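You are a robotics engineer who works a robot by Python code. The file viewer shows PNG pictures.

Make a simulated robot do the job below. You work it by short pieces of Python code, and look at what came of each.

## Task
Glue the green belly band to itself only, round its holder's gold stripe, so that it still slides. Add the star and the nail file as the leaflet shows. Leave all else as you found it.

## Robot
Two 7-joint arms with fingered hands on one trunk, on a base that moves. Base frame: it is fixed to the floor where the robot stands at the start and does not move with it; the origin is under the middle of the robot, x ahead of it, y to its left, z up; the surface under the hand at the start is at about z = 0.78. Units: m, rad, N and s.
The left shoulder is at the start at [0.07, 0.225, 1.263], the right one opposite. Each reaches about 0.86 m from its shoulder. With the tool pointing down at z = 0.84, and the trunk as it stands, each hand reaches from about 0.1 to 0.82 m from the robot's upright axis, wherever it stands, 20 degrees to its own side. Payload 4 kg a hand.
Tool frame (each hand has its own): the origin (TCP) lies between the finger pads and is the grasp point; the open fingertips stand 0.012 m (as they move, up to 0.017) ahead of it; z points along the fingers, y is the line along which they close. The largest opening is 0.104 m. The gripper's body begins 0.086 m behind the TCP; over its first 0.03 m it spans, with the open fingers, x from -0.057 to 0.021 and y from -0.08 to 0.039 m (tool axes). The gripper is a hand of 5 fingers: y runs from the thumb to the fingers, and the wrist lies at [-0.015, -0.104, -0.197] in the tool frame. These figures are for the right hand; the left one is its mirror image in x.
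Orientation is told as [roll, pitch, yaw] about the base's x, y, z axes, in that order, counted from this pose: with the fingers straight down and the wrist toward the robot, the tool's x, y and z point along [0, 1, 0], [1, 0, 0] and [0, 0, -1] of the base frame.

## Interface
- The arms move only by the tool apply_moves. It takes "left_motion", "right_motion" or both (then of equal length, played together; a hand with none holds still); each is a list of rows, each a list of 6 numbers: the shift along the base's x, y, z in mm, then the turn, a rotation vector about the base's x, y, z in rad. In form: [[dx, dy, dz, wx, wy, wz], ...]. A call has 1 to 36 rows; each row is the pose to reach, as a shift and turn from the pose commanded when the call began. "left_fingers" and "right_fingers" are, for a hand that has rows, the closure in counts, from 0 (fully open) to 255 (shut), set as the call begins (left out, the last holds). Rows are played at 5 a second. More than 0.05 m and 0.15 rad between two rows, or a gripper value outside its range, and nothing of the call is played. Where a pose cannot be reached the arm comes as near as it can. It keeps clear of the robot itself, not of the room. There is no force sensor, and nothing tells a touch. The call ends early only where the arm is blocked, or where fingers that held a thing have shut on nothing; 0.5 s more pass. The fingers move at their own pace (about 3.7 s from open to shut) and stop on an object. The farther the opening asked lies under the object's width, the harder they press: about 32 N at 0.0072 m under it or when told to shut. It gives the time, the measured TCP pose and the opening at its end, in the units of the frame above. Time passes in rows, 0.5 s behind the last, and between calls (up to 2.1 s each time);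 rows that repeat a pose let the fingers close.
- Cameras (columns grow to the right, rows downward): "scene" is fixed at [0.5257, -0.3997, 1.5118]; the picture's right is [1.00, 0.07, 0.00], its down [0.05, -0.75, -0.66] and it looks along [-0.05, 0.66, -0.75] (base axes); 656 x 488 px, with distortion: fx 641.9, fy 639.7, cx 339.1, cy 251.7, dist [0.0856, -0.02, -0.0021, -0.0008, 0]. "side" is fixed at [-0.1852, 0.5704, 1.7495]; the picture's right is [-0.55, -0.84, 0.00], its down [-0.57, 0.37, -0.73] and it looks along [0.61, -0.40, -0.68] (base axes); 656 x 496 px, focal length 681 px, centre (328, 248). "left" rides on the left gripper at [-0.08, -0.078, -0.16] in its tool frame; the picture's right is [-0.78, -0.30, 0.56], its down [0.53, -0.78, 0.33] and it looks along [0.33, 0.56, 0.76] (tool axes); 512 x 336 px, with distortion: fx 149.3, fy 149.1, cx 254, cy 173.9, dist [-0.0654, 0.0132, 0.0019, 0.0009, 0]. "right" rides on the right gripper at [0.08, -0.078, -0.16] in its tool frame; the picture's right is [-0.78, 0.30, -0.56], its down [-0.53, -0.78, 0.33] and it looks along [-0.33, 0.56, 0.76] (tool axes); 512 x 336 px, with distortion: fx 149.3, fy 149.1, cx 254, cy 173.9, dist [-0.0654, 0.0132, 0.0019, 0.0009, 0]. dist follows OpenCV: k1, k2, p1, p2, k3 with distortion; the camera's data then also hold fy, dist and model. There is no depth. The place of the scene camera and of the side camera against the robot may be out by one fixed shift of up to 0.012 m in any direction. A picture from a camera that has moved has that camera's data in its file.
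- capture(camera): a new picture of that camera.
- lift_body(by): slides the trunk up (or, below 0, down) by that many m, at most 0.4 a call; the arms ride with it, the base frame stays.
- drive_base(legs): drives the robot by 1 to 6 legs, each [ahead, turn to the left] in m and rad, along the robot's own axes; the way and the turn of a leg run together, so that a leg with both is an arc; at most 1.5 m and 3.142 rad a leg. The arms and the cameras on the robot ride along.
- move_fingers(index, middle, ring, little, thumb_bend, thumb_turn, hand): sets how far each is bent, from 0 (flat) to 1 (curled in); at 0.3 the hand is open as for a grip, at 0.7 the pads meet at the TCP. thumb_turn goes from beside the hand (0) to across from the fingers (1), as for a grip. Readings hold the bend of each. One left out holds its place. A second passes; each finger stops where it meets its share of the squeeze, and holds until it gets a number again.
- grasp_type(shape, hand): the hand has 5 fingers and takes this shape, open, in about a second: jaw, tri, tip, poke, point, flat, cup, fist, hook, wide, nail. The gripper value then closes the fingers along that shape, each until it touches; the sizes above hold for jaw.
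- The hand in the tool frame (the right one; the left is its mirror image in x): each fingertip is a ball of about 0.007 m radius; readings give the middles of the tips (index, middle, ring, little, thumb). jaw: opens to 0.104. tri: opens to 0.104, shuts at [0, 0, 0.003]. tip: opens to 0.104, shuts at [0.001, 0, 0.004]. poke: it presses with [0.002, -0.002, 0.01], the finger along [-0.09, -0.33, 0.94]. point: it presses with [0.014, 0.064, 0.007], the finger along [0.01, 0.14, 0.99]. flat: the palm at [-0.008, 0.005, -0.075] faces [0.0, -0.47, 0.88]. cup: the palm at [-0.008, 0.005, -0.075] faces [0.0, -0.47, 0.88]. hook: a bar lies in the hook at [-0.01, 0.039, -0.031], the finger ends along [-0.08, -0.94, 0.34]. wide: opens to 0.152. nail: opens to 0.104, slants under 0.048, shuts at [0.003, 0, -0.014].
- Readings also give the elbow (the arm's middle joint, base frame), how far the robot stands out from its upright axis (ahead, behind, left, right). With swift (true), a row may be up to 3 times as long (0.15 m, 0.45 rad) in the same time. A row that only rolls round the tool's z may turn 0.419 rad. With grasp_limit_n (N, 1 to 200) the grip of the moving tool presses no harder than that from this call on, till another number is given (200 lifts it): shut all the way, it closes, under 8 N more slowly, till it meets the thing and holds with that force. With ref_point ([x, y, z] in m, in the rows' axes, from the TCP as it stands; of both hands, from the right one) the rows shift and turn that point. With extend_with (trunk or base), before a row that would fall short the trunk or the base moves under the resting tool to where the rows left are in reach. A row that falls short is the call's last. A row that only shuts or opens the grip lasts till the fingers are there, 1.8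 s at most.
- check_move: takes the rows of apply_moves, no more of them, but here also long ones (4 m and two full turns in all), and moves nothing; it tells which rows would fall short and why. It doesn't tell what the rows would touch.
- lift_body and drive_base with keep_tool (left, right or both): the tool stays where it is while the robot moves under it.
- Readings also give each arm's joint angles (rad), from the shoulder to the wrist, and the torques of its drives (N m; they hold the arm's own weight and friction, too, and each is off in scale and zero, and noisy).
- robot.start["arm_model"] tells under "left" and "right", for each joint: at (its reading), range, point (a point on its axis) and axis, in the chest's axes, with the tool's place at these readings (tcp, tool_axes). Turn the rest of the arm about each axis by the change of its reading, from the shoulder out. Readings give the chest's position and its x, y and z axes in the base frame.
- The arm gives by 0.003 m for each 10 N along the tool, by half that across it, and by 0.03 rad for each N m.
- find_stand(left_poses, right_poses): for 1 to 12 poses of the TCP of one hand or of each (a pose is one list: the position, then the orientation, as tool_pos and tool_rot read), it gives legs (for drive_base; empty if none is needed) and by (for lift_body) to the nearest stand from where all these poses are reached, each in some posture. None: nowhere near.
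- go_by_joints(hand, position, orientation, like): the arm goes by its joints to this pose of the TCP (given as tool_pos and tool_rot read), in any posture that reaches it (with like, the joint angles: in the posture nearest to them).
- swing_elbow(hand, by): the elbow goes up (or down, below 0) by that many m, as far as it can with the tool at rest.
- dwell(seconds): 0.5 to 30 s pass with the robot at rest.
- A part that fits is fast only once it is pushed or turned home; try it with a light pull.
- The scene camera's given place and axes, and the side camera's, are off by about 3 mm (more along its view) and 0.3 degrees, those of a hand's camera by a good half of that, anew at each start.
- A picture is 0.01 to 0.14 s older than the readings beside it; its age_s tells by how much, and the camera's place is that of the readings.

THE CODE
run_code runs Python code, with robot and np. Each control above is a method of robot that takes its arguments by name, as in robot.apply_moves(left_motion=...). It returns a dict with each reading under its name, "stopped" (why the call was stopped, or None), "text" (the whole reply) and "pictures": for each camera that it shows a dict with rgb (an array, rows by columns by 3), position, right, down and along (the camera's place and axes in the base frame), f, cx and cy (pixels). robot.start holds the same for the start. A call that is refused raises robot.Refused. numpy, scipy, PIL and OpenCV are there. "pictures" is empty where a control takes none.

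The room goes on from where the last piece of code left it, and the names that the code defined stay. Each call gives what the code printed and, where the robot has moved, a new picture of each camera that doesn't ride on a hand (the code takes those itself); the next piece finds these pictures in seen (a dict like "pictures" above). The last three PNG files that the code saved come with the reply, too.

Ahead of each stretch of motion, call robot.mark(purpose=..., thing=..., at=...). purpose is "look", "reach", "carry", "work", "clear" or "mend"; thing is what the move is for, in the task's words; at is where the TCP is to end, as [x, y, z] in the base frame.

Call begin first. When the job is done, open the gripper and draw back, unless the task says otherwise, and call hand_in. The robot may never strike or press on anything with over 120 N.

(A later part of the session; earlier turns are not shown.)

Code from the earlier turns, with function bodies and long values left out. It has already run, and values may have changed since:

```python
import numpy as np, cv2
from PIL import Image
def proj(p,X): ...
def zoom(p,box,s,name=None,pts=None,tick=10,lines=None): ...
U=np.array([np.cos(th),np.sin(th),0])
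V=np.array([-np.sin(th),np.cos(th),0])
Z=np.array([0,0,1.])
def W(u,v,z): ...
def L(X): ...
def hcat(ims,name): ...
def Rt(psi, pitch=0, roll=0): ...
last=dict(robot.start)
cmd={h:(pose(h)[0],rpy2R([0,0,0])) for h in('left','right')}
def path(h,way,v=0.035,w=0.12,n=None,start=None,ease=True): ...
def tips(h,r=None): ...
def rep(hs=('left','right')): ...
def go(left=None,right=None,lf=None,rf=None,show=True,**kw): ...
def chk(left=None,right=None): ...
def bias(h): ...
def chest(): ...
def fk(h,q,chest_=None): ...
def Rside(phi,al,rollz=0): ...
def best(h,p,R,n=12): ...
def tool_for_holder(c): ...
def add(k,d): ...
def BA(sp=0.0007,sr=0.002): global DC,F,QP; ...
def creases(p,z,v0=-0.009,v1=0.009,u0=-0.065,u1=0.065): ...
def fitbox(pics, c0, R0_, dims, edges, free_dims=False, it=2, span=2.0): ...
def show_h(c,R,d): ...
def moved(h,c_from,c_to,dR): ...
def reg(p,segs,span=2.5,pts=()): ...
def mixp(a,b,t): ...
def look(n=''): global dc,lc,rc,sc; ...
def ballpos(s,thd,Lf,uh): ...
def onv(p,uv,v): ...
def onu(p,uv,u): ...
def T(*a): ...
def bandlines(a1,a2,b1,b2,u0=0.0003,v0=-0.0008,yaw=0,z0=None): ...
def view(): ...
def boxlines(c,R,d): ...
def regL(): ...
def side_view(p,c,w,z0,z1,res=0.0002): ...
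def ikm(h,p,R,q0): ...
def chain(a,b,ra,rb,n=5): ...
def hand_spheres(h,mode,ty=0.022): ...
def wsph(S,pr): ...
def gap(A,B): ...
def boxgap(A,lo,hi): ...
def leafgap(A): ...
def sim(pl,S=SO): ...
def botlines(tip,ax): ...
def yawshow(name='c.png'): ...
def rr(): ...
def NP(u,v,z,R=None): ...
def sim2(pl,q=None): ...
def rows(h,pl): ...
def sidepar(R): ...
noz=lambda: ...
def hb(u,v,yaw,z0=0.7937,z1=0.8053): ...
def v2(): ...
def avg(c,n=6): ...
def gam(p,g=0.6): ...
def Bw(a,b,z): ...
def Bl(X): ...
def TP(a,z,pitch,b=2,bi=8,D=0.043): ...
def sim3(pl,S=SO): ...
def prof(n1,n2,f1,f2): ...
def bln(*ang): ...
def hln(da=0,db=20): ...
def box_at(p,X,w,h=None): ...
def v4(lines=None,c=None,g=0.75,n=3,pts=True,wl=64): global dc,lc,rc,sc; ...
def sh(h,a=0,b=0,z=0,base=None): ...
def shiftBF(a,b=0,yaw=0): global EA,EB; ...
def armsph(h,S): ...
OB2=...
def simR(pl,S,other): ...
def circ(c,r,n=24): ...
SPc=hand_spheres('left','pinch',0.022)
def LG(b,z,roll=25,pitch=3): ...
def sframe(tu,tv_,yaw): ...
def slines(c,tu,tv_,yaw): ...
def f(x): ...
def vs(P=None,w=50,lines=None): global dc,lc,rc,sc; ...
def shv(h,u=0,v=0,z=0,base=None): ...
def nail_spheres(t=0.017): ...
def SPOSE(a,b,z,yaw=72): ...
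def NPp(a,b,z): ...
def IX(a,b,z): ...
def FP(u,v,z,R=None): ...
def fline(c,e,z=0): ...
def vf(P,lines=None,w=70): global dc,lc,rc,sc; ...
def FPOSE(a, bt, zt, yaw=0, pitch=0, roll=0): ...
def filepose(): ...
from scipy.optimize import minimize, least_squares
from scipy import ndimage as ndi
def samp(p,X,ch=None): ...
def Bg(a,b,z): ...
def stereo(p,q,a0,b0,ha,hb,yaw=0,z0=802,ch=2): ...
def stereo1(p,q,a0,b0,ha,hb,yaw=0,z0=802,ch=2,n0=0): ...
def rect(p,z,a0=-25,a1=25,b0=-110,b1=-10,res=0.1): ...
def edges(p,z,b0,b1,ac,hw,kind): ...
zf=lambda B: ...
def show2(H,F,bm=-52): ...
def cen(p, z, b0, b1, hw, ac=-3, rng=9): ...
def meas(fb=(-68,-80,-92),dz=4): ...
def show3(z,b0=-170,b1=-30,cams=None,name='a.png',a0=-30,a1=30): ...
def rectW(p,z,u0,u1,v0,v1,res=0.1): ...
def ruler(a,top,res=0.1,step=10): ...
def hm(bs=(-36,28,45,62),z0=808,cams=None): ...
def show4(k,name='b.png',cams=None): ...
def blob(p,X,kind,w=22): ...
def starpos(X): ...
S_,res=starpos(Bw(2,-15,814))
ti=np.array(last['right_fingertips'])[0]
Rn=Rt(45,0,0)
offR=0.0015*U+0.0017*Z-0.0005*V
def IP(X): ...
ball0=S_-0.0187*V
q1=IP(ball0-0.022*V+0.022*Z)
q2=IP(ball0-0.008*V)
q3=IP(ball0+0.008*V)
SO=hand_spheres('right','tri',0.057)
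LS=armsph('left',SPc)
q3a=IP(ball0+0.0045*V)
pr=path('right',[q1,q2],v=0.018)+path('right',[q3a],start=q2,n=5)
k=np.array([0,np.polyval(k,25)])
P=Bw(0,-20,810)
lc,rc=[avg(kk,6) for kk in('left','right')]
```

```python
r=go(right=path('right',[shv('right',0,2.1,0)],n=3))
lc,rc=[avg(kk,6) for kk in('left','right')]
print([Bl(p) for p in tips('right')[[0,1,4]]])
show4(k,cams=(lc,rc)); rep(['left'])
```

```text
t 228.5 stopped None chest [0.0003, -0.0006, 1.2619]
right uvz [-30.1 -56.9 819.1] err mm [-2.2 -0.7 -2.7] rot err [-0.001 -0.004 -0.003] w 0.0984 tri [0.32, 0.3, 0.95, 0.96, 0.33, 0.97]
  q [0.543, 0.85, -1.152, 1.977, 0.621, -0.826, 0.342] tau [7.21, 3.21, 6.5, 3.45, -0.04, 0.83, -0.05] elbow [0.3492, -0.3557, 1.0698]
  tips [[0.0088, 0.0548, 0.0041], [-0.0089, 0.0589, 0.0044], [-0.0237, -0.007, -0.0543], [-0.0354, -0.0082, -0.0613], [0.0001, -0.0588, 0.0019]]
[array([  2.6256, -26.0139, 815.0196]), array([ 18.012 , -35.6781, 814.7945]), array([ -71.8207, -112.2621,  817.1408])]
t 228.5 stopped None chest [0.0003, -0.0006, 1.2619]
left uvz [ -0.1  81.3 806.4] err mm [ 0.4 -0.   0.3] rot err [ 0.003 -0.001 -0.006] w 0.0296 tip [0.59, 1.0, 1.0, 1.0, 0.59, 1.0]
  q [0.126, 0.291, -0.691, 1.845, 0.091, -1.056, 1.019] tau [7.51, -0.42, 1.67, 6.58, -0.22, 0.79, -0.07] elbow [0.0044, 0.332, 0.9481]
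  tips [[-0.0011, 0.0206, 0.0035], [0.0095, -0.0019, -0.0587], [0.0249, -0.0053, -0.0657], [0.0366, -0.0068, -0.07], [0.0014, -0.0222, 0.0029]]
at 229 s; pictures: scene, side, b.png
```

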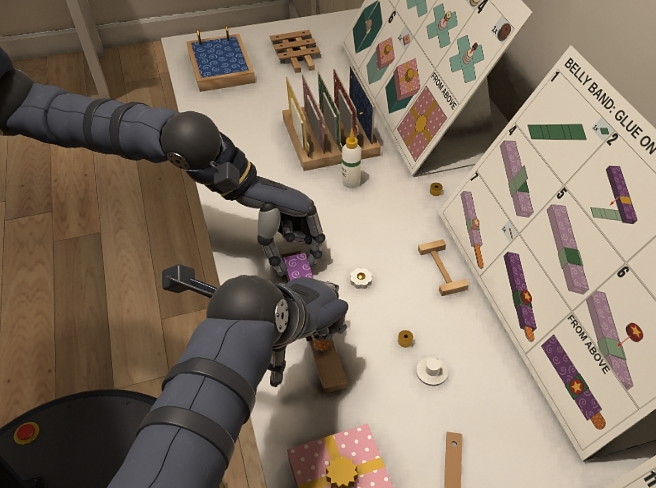

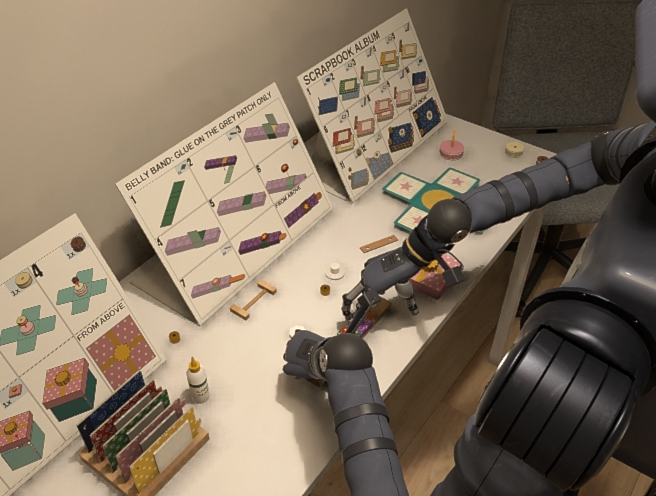

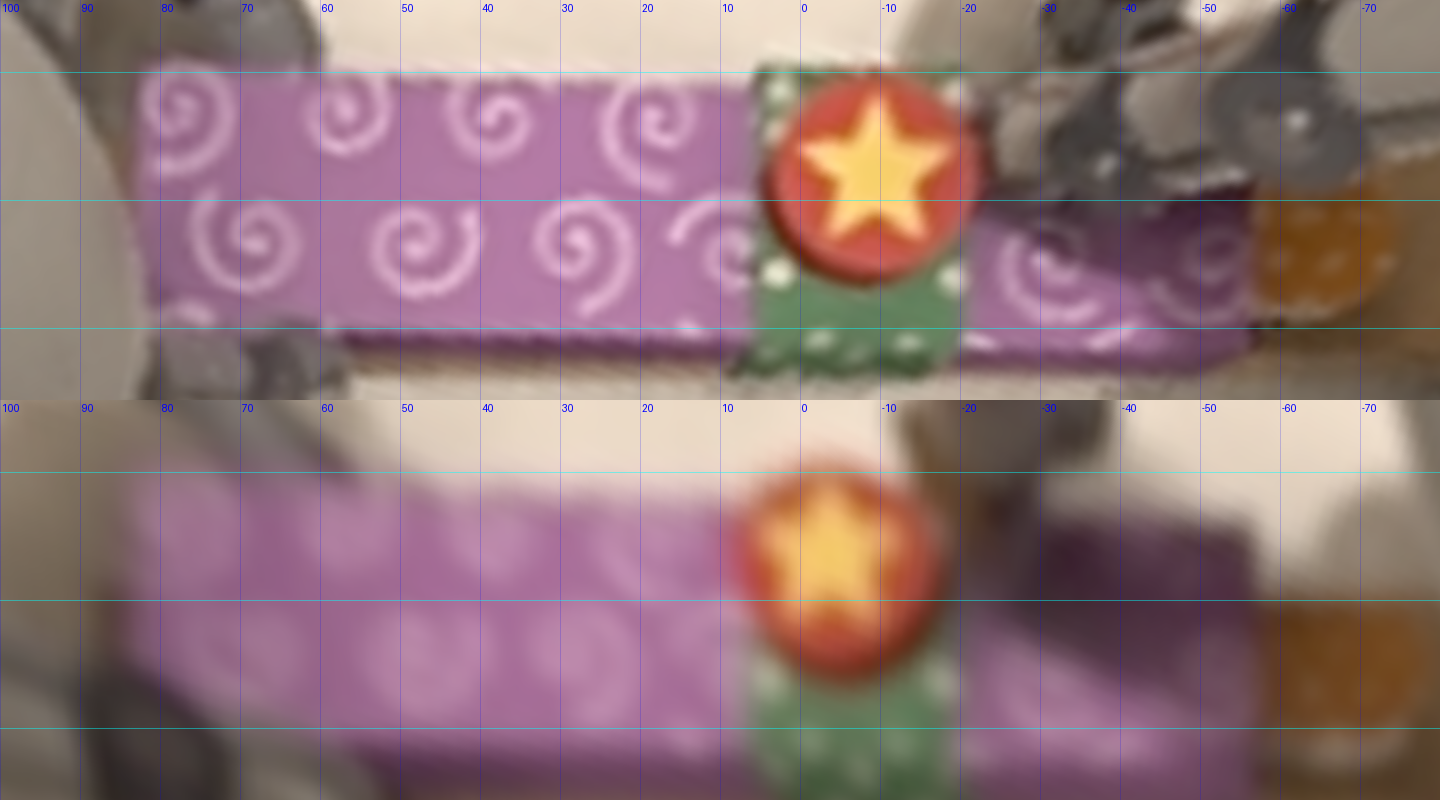

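```python
RT=(W(0.09,-0.20,0.93),Rt(25,0,0))
LT=shv('left',-25,55,95)
robot.mark(purpose='clear',thing='holder with belly band',at=[float(x) for x in LT[0]])
pr=path('right',[shv('right',0,-6,9)],n=2)+path('right',[shv('right',25,-35,70),RT],start=shv('right',0,-6,9),v=0.02)
plf=[cmd['left']]*6+path('left',[shv('left',0,3,25),LT],v=0.016)
SO=hand_spheres('right','tri',0.057)
print(len(pr),len(plf),'gift',min(boxgap(wsph(SO,p),*OB2['gift']) for p in pr),'leaf',min(leafgap(wsph(SO,p)) for p in pr))
r=go(left=plf,right=pr,lf=0)
lc,rc,dc,sc=[avg(kk,6) for kk in('left','right','side','scene')]
P=W(0,0.015,0.803)
hcat([zoom(gam(p,0.7),box_at(p,P,120),800/120,None,tick=10) for p in(lc,rc)],'a.png')
hcat([zoom(gam(p,0.7),box_at(p,P,140),800/140,None,tick=10) for p in(sc,dc)],'b.png')
```

```text
16 16 gift 43.4 leaf 147.8
t 232.3 stopped None chest [0.0008, 0.0003, 1.2616]
left uvz [-26.5 135.5 901.5] err mm [-1.1 -0.9  0.4] rot err [ 0.003 -0.001 -0.006] w 0.0976 tip [0.31, 0.93, 0.95, 0.97, 0.35, 0.97]
  q [0.124, 0.45, -0.574, 2.199, 0.26, -1.318, 1.016] tau [7.26, 2.22, 2.23, 5.44, -0.19, 0.74, -0.13] elbow [-0.0109, 0.3796, 0.9644]
  tips [[0.0001, 0.0586, 0.0024], [0.009, -0.0048, -0.047], [0.0251, -0.0065, -0.0565], [0.0362, -0.0076, -0.0622], [-0.0001, -0.0592, 0.0005]]
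right uvz [  87.4 -200.5  927.7] err mm [-2.6 -0.5 -2.3] rot err [-0.001  0.004  0.002] w 0.0984 tri [0.32, 0.3, 0.95, 0.96, 0.33, 0.97]
  q [0.796, 1.044, -0.998, 1.817, 1.014, -0.916, 0.298] tau [8.88, 5.08, 8.83, 2.14, -0.09, 0.82, -0.04] elbow [0.3732, -0.3942, 1.1419]
  tips [[0.0088, 0.0548, 0.0041], [-0.0089, 0.0589, 0.0044], [-0.0237, -0.007, -0.0543], [-0.0354, -0.0082, -0.0613], [0.0001, -0.0588, 0.0019]]
at 236 s; pictures: scene, side, a.png, b.png
```

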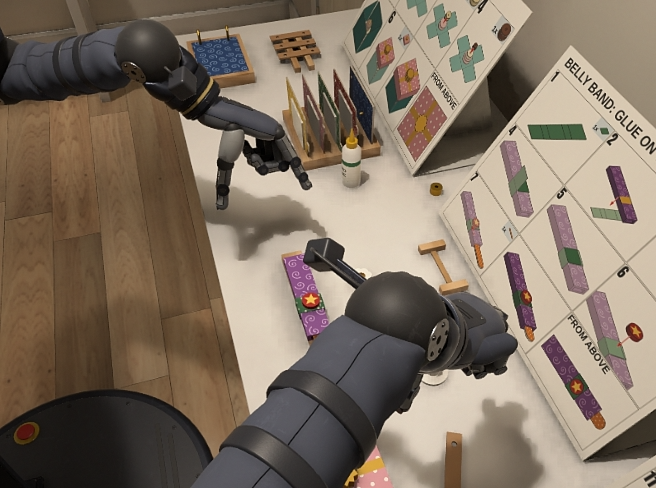

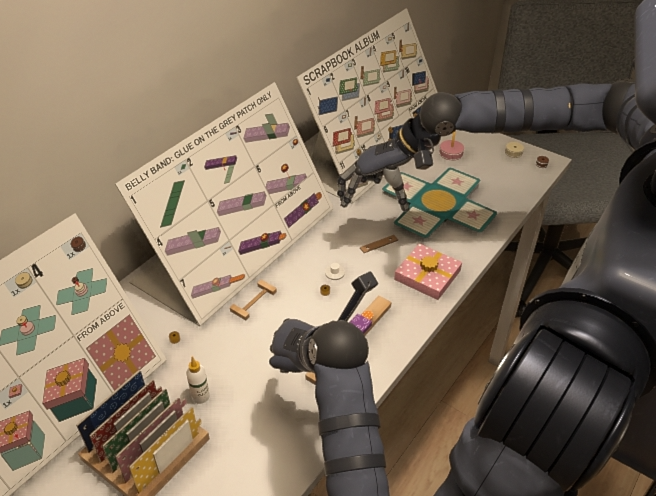

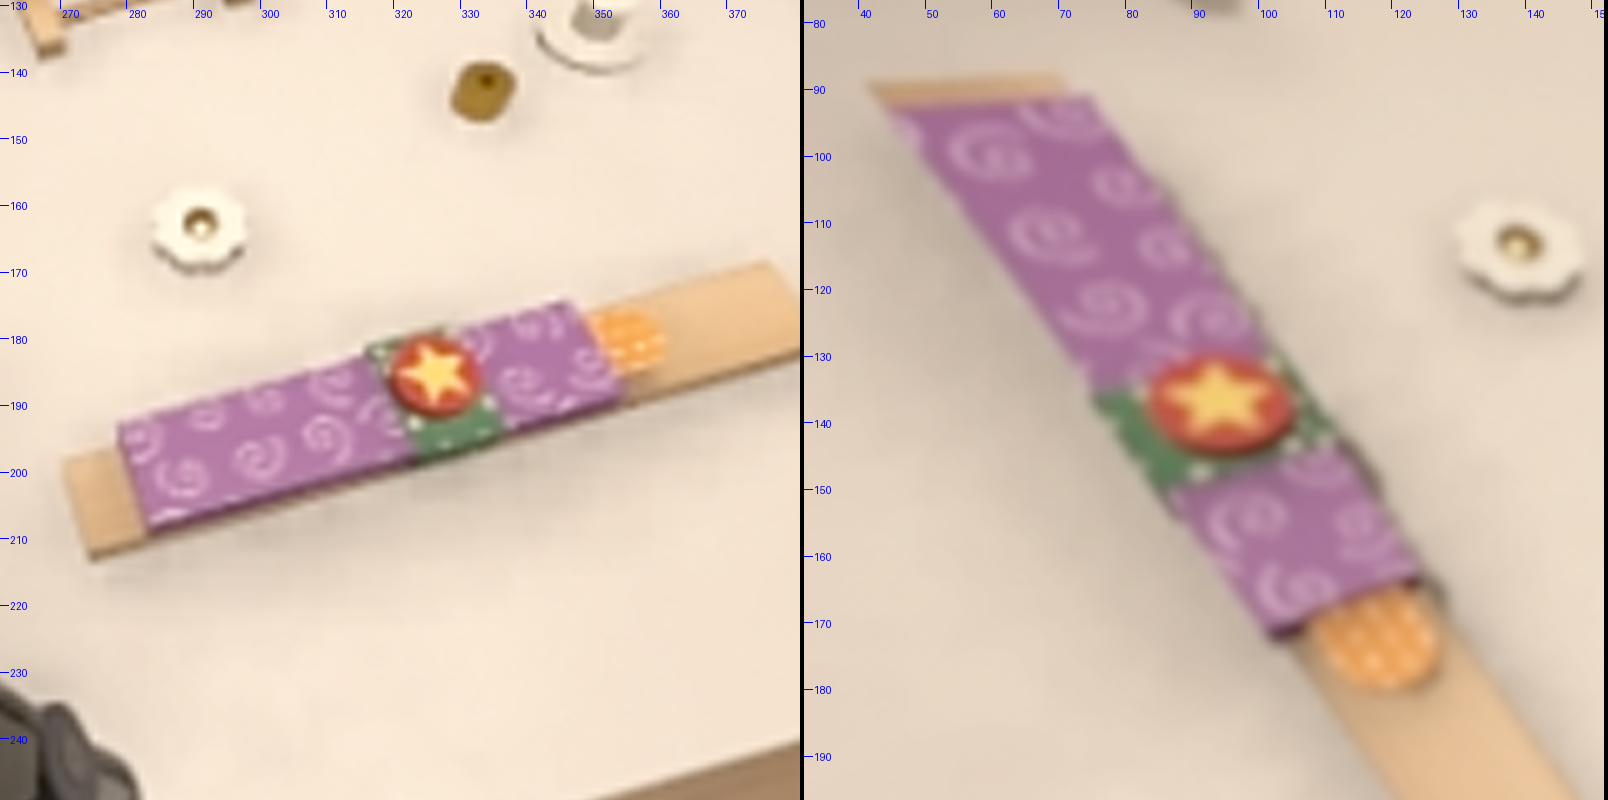

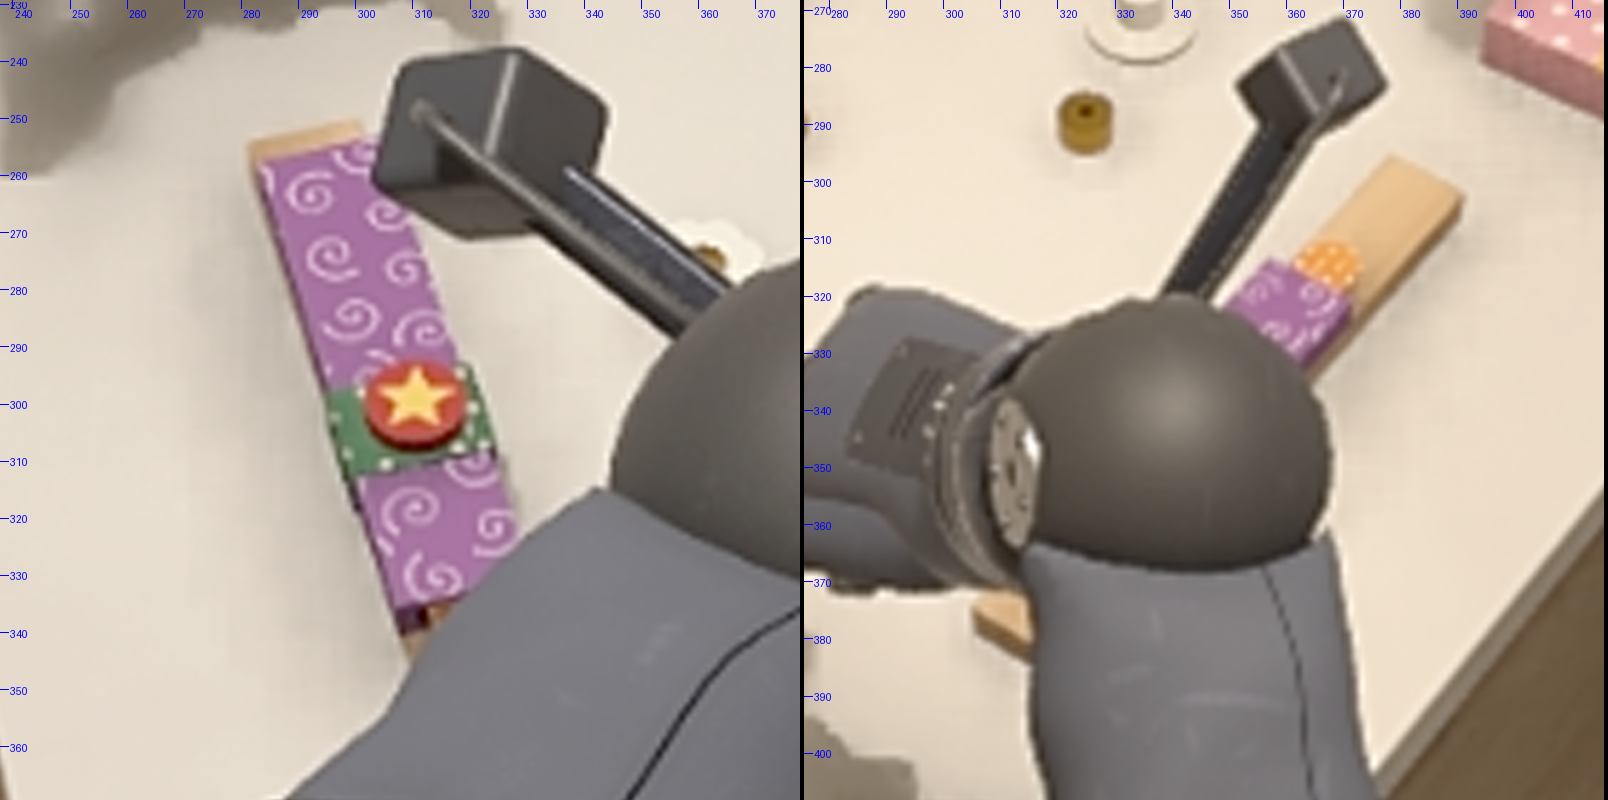

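```python
lc,rc,dc,sc=[avg(kk,6) for kk in('left','right','side','scene')]
k=hm(bs=(-40,22,40,58,70))
show4(k,cams=(lc,rc,sc))
S_,res=starpos(Bw(2,-7,814)); print('star',Bl(S_))
s0=robot.start['pictures']
Image.fromarray(np.vstack([np.hstack([s0['scene']['rgb'],sc['rgb']]),np.hstack([s0['side']['rgb'],dc['rgb']])])).save('a.png')
```

```text
[(-40, [806.83, -1.29], 0.838), (22, [806.7, -1.01], 0.907), (40, [806.46, -0.9], 0.886), (58, [806.39, -0.85], 0.899), (70, [806.32, -1.11], 0.87)]
slope deg -0.27217033823454667 z at 0 806.6825080558538
star [  1.4214  -7.3466 814.8479]
at 241 s; pictures: b.png, a.png
```

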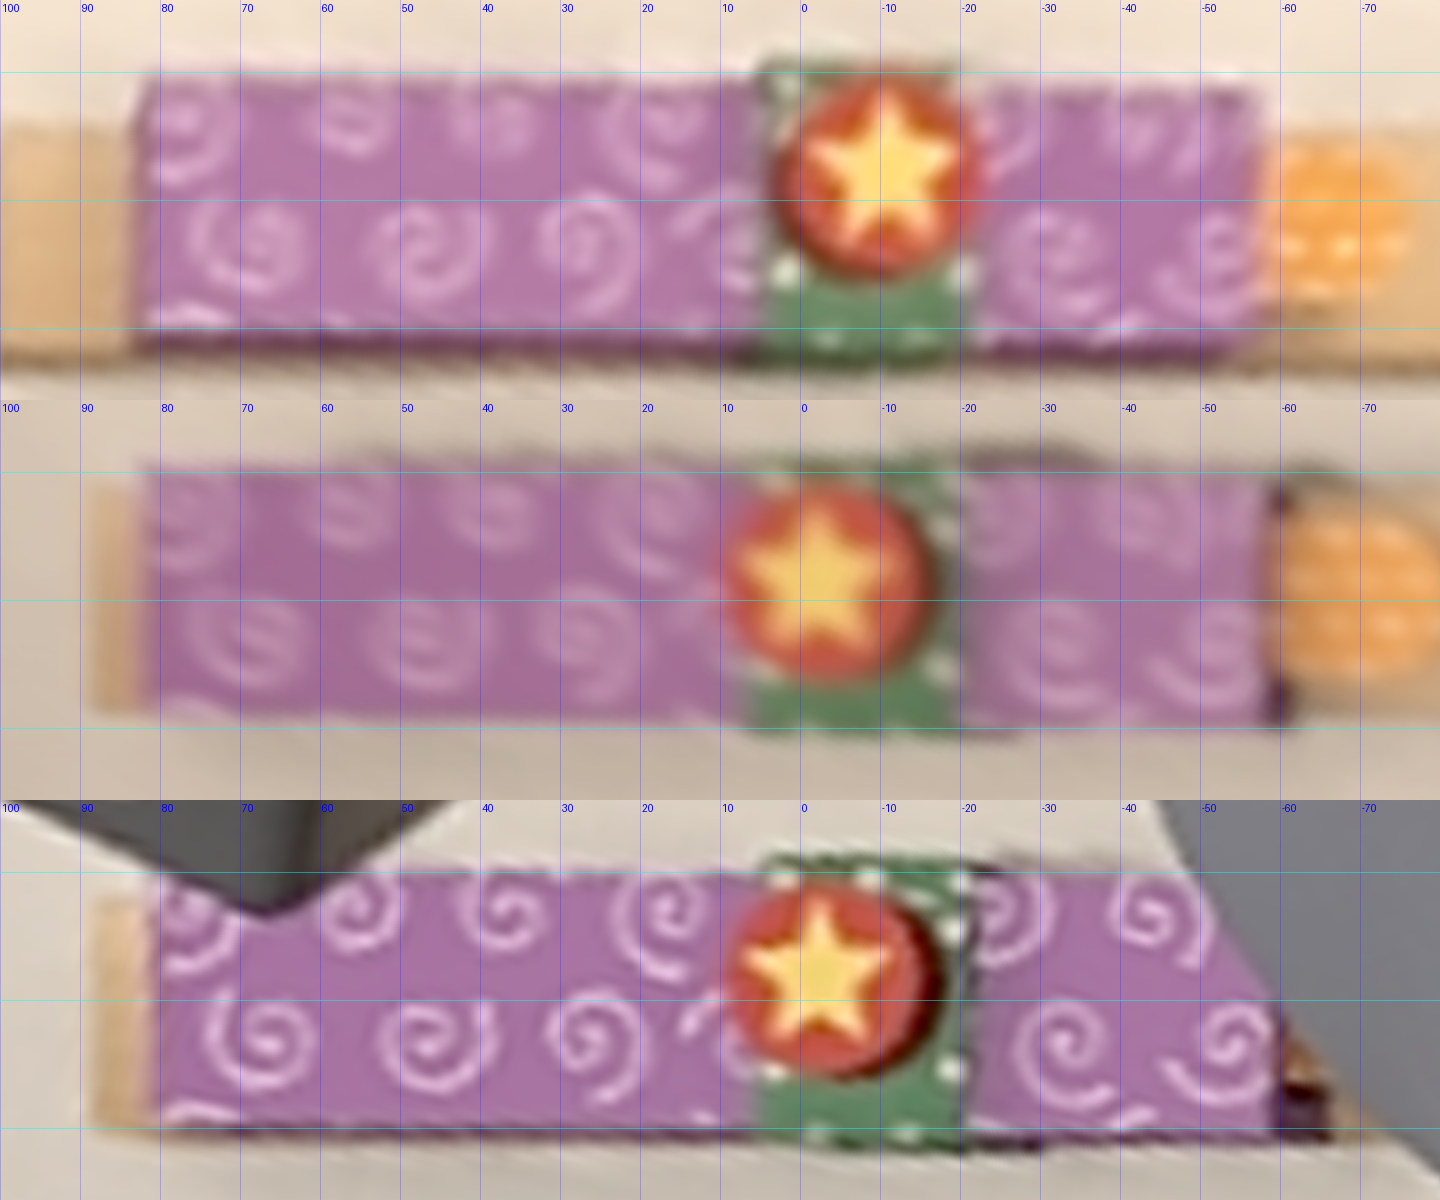

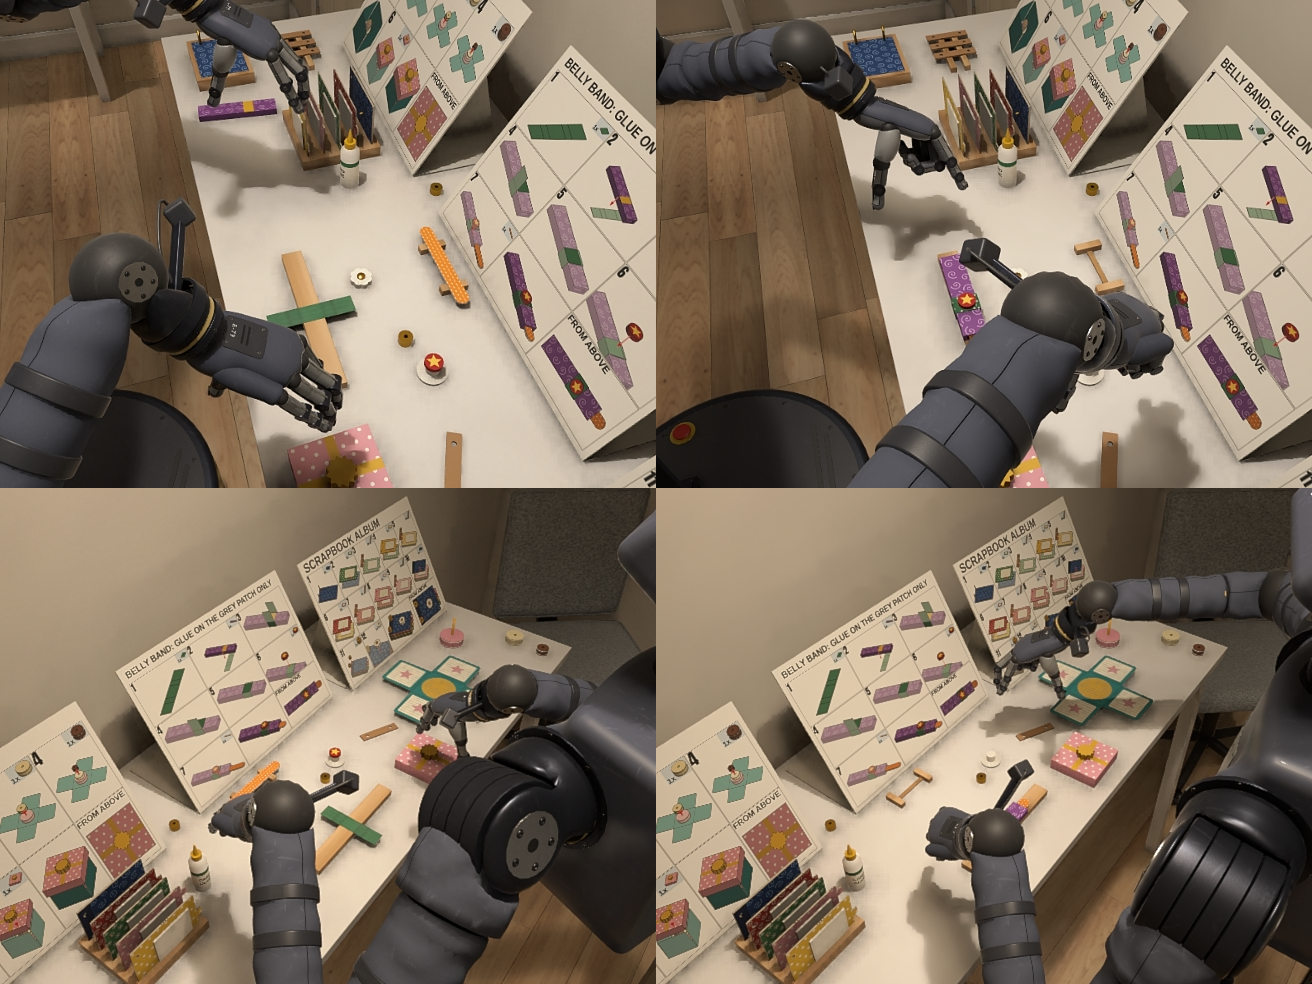

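```python
lcP,rcP,scP=lc,rc,sc
lc,rc,sc=[avg(kk,4) for kk in('left','right','scene')]
S2,res=starpos(Bw(2,-7,814)); print('star',Bl(S2),(S2-S_)*1000)
ims=[]
for p,q in((lcP,lc),(rcP,rc)):
    a=rect(p,806.7,-25,25,-90,100,res=0.125).astype(float); b=rect(q,806.7,-25,25,-90,100,res=0.125).astype(float)
    ims+= [b.astype(np.uint8),np.clip(128+4*(b*a.mean()/b.mean()-a),0,255).astype(np.uint8)]
Image.fromarray(np.vstack(ims)).save('a.png')
```

```text
star [  1.3931  -7.3441 814.8707] [-0.0274 -0.0077  0.0228]
at 245 s; pictures: a.png
```

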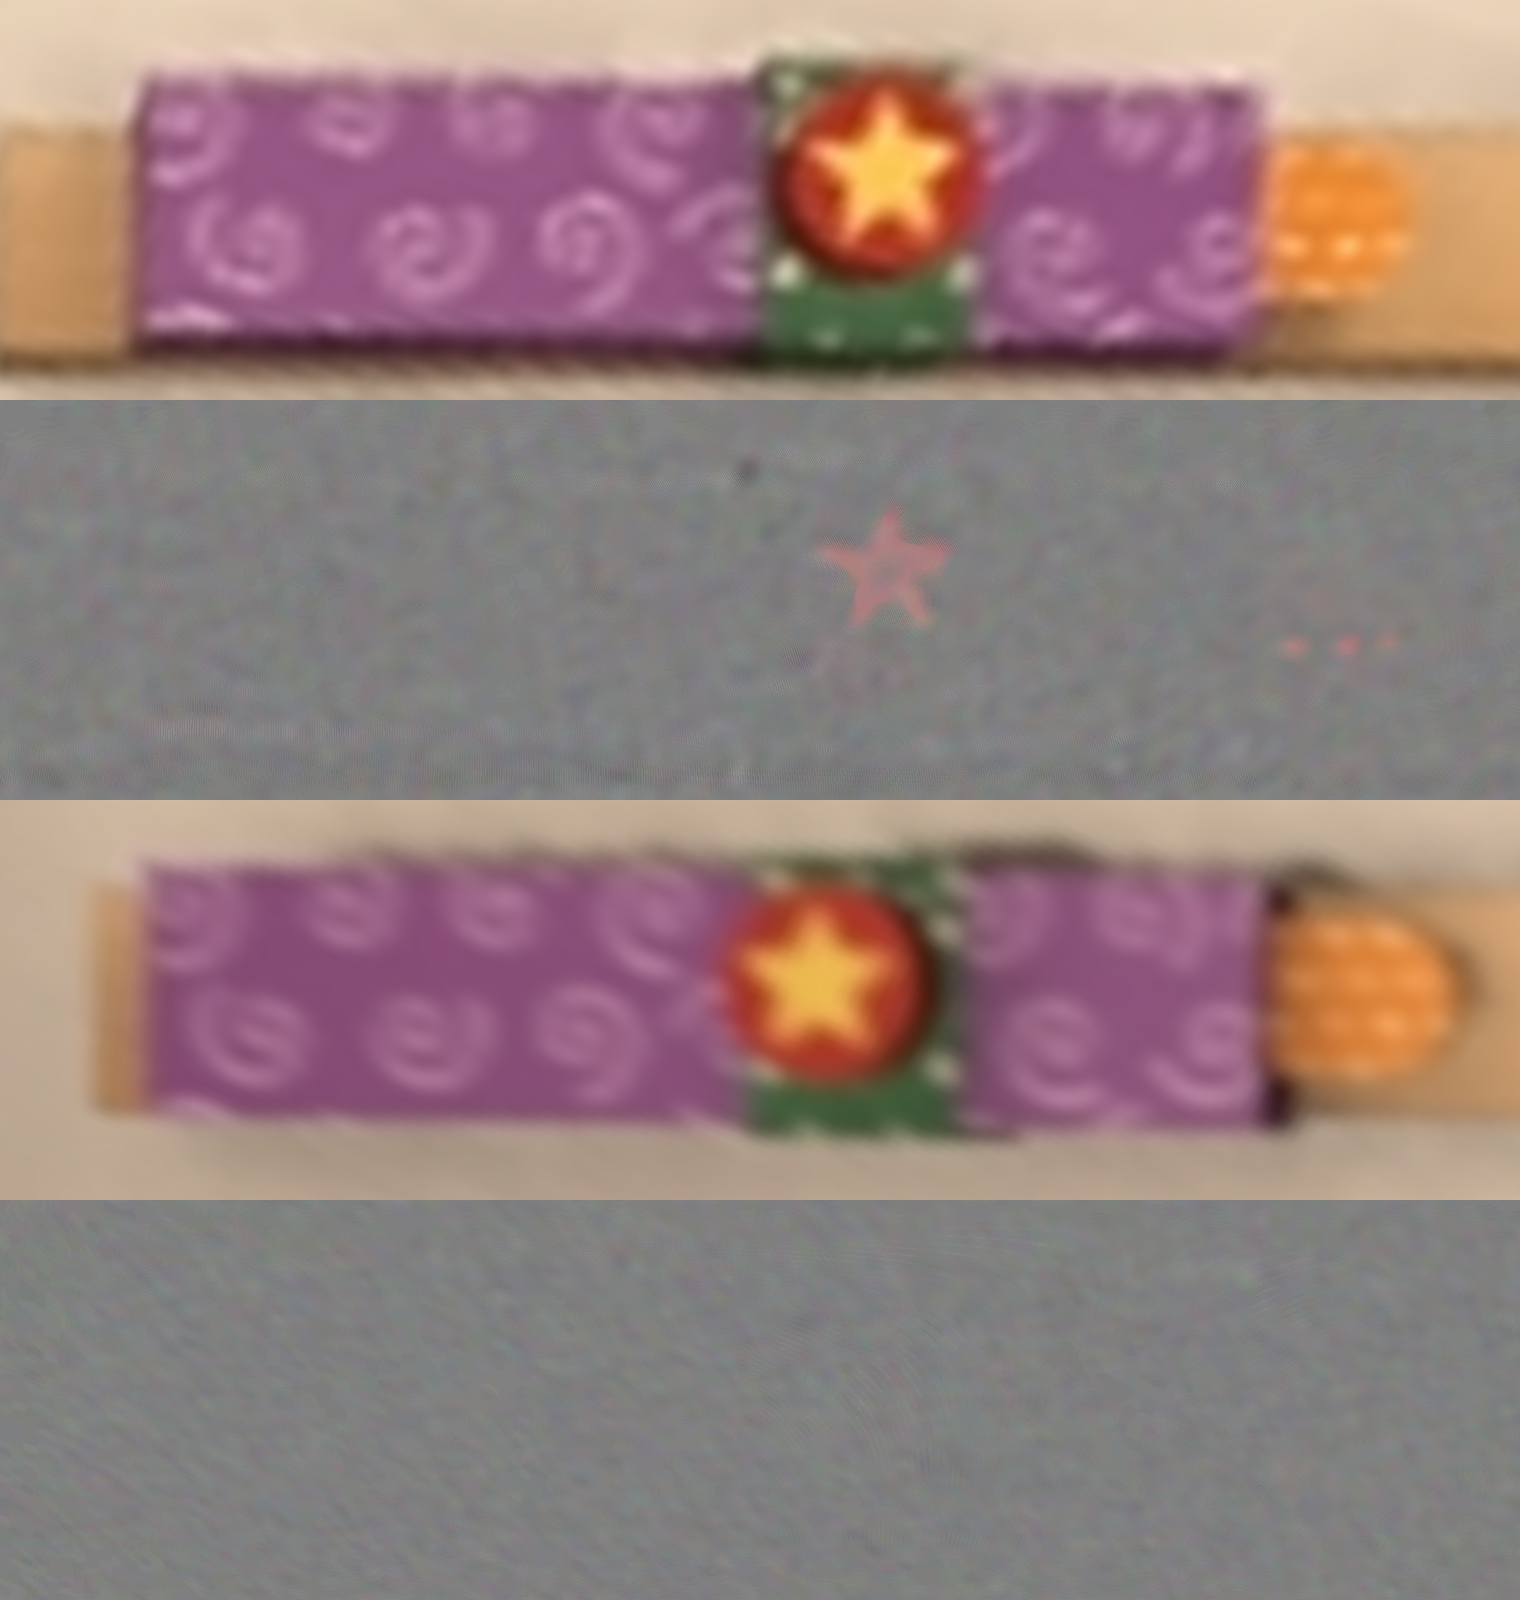

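Request:
hand_in()

```text
Handed in.
```

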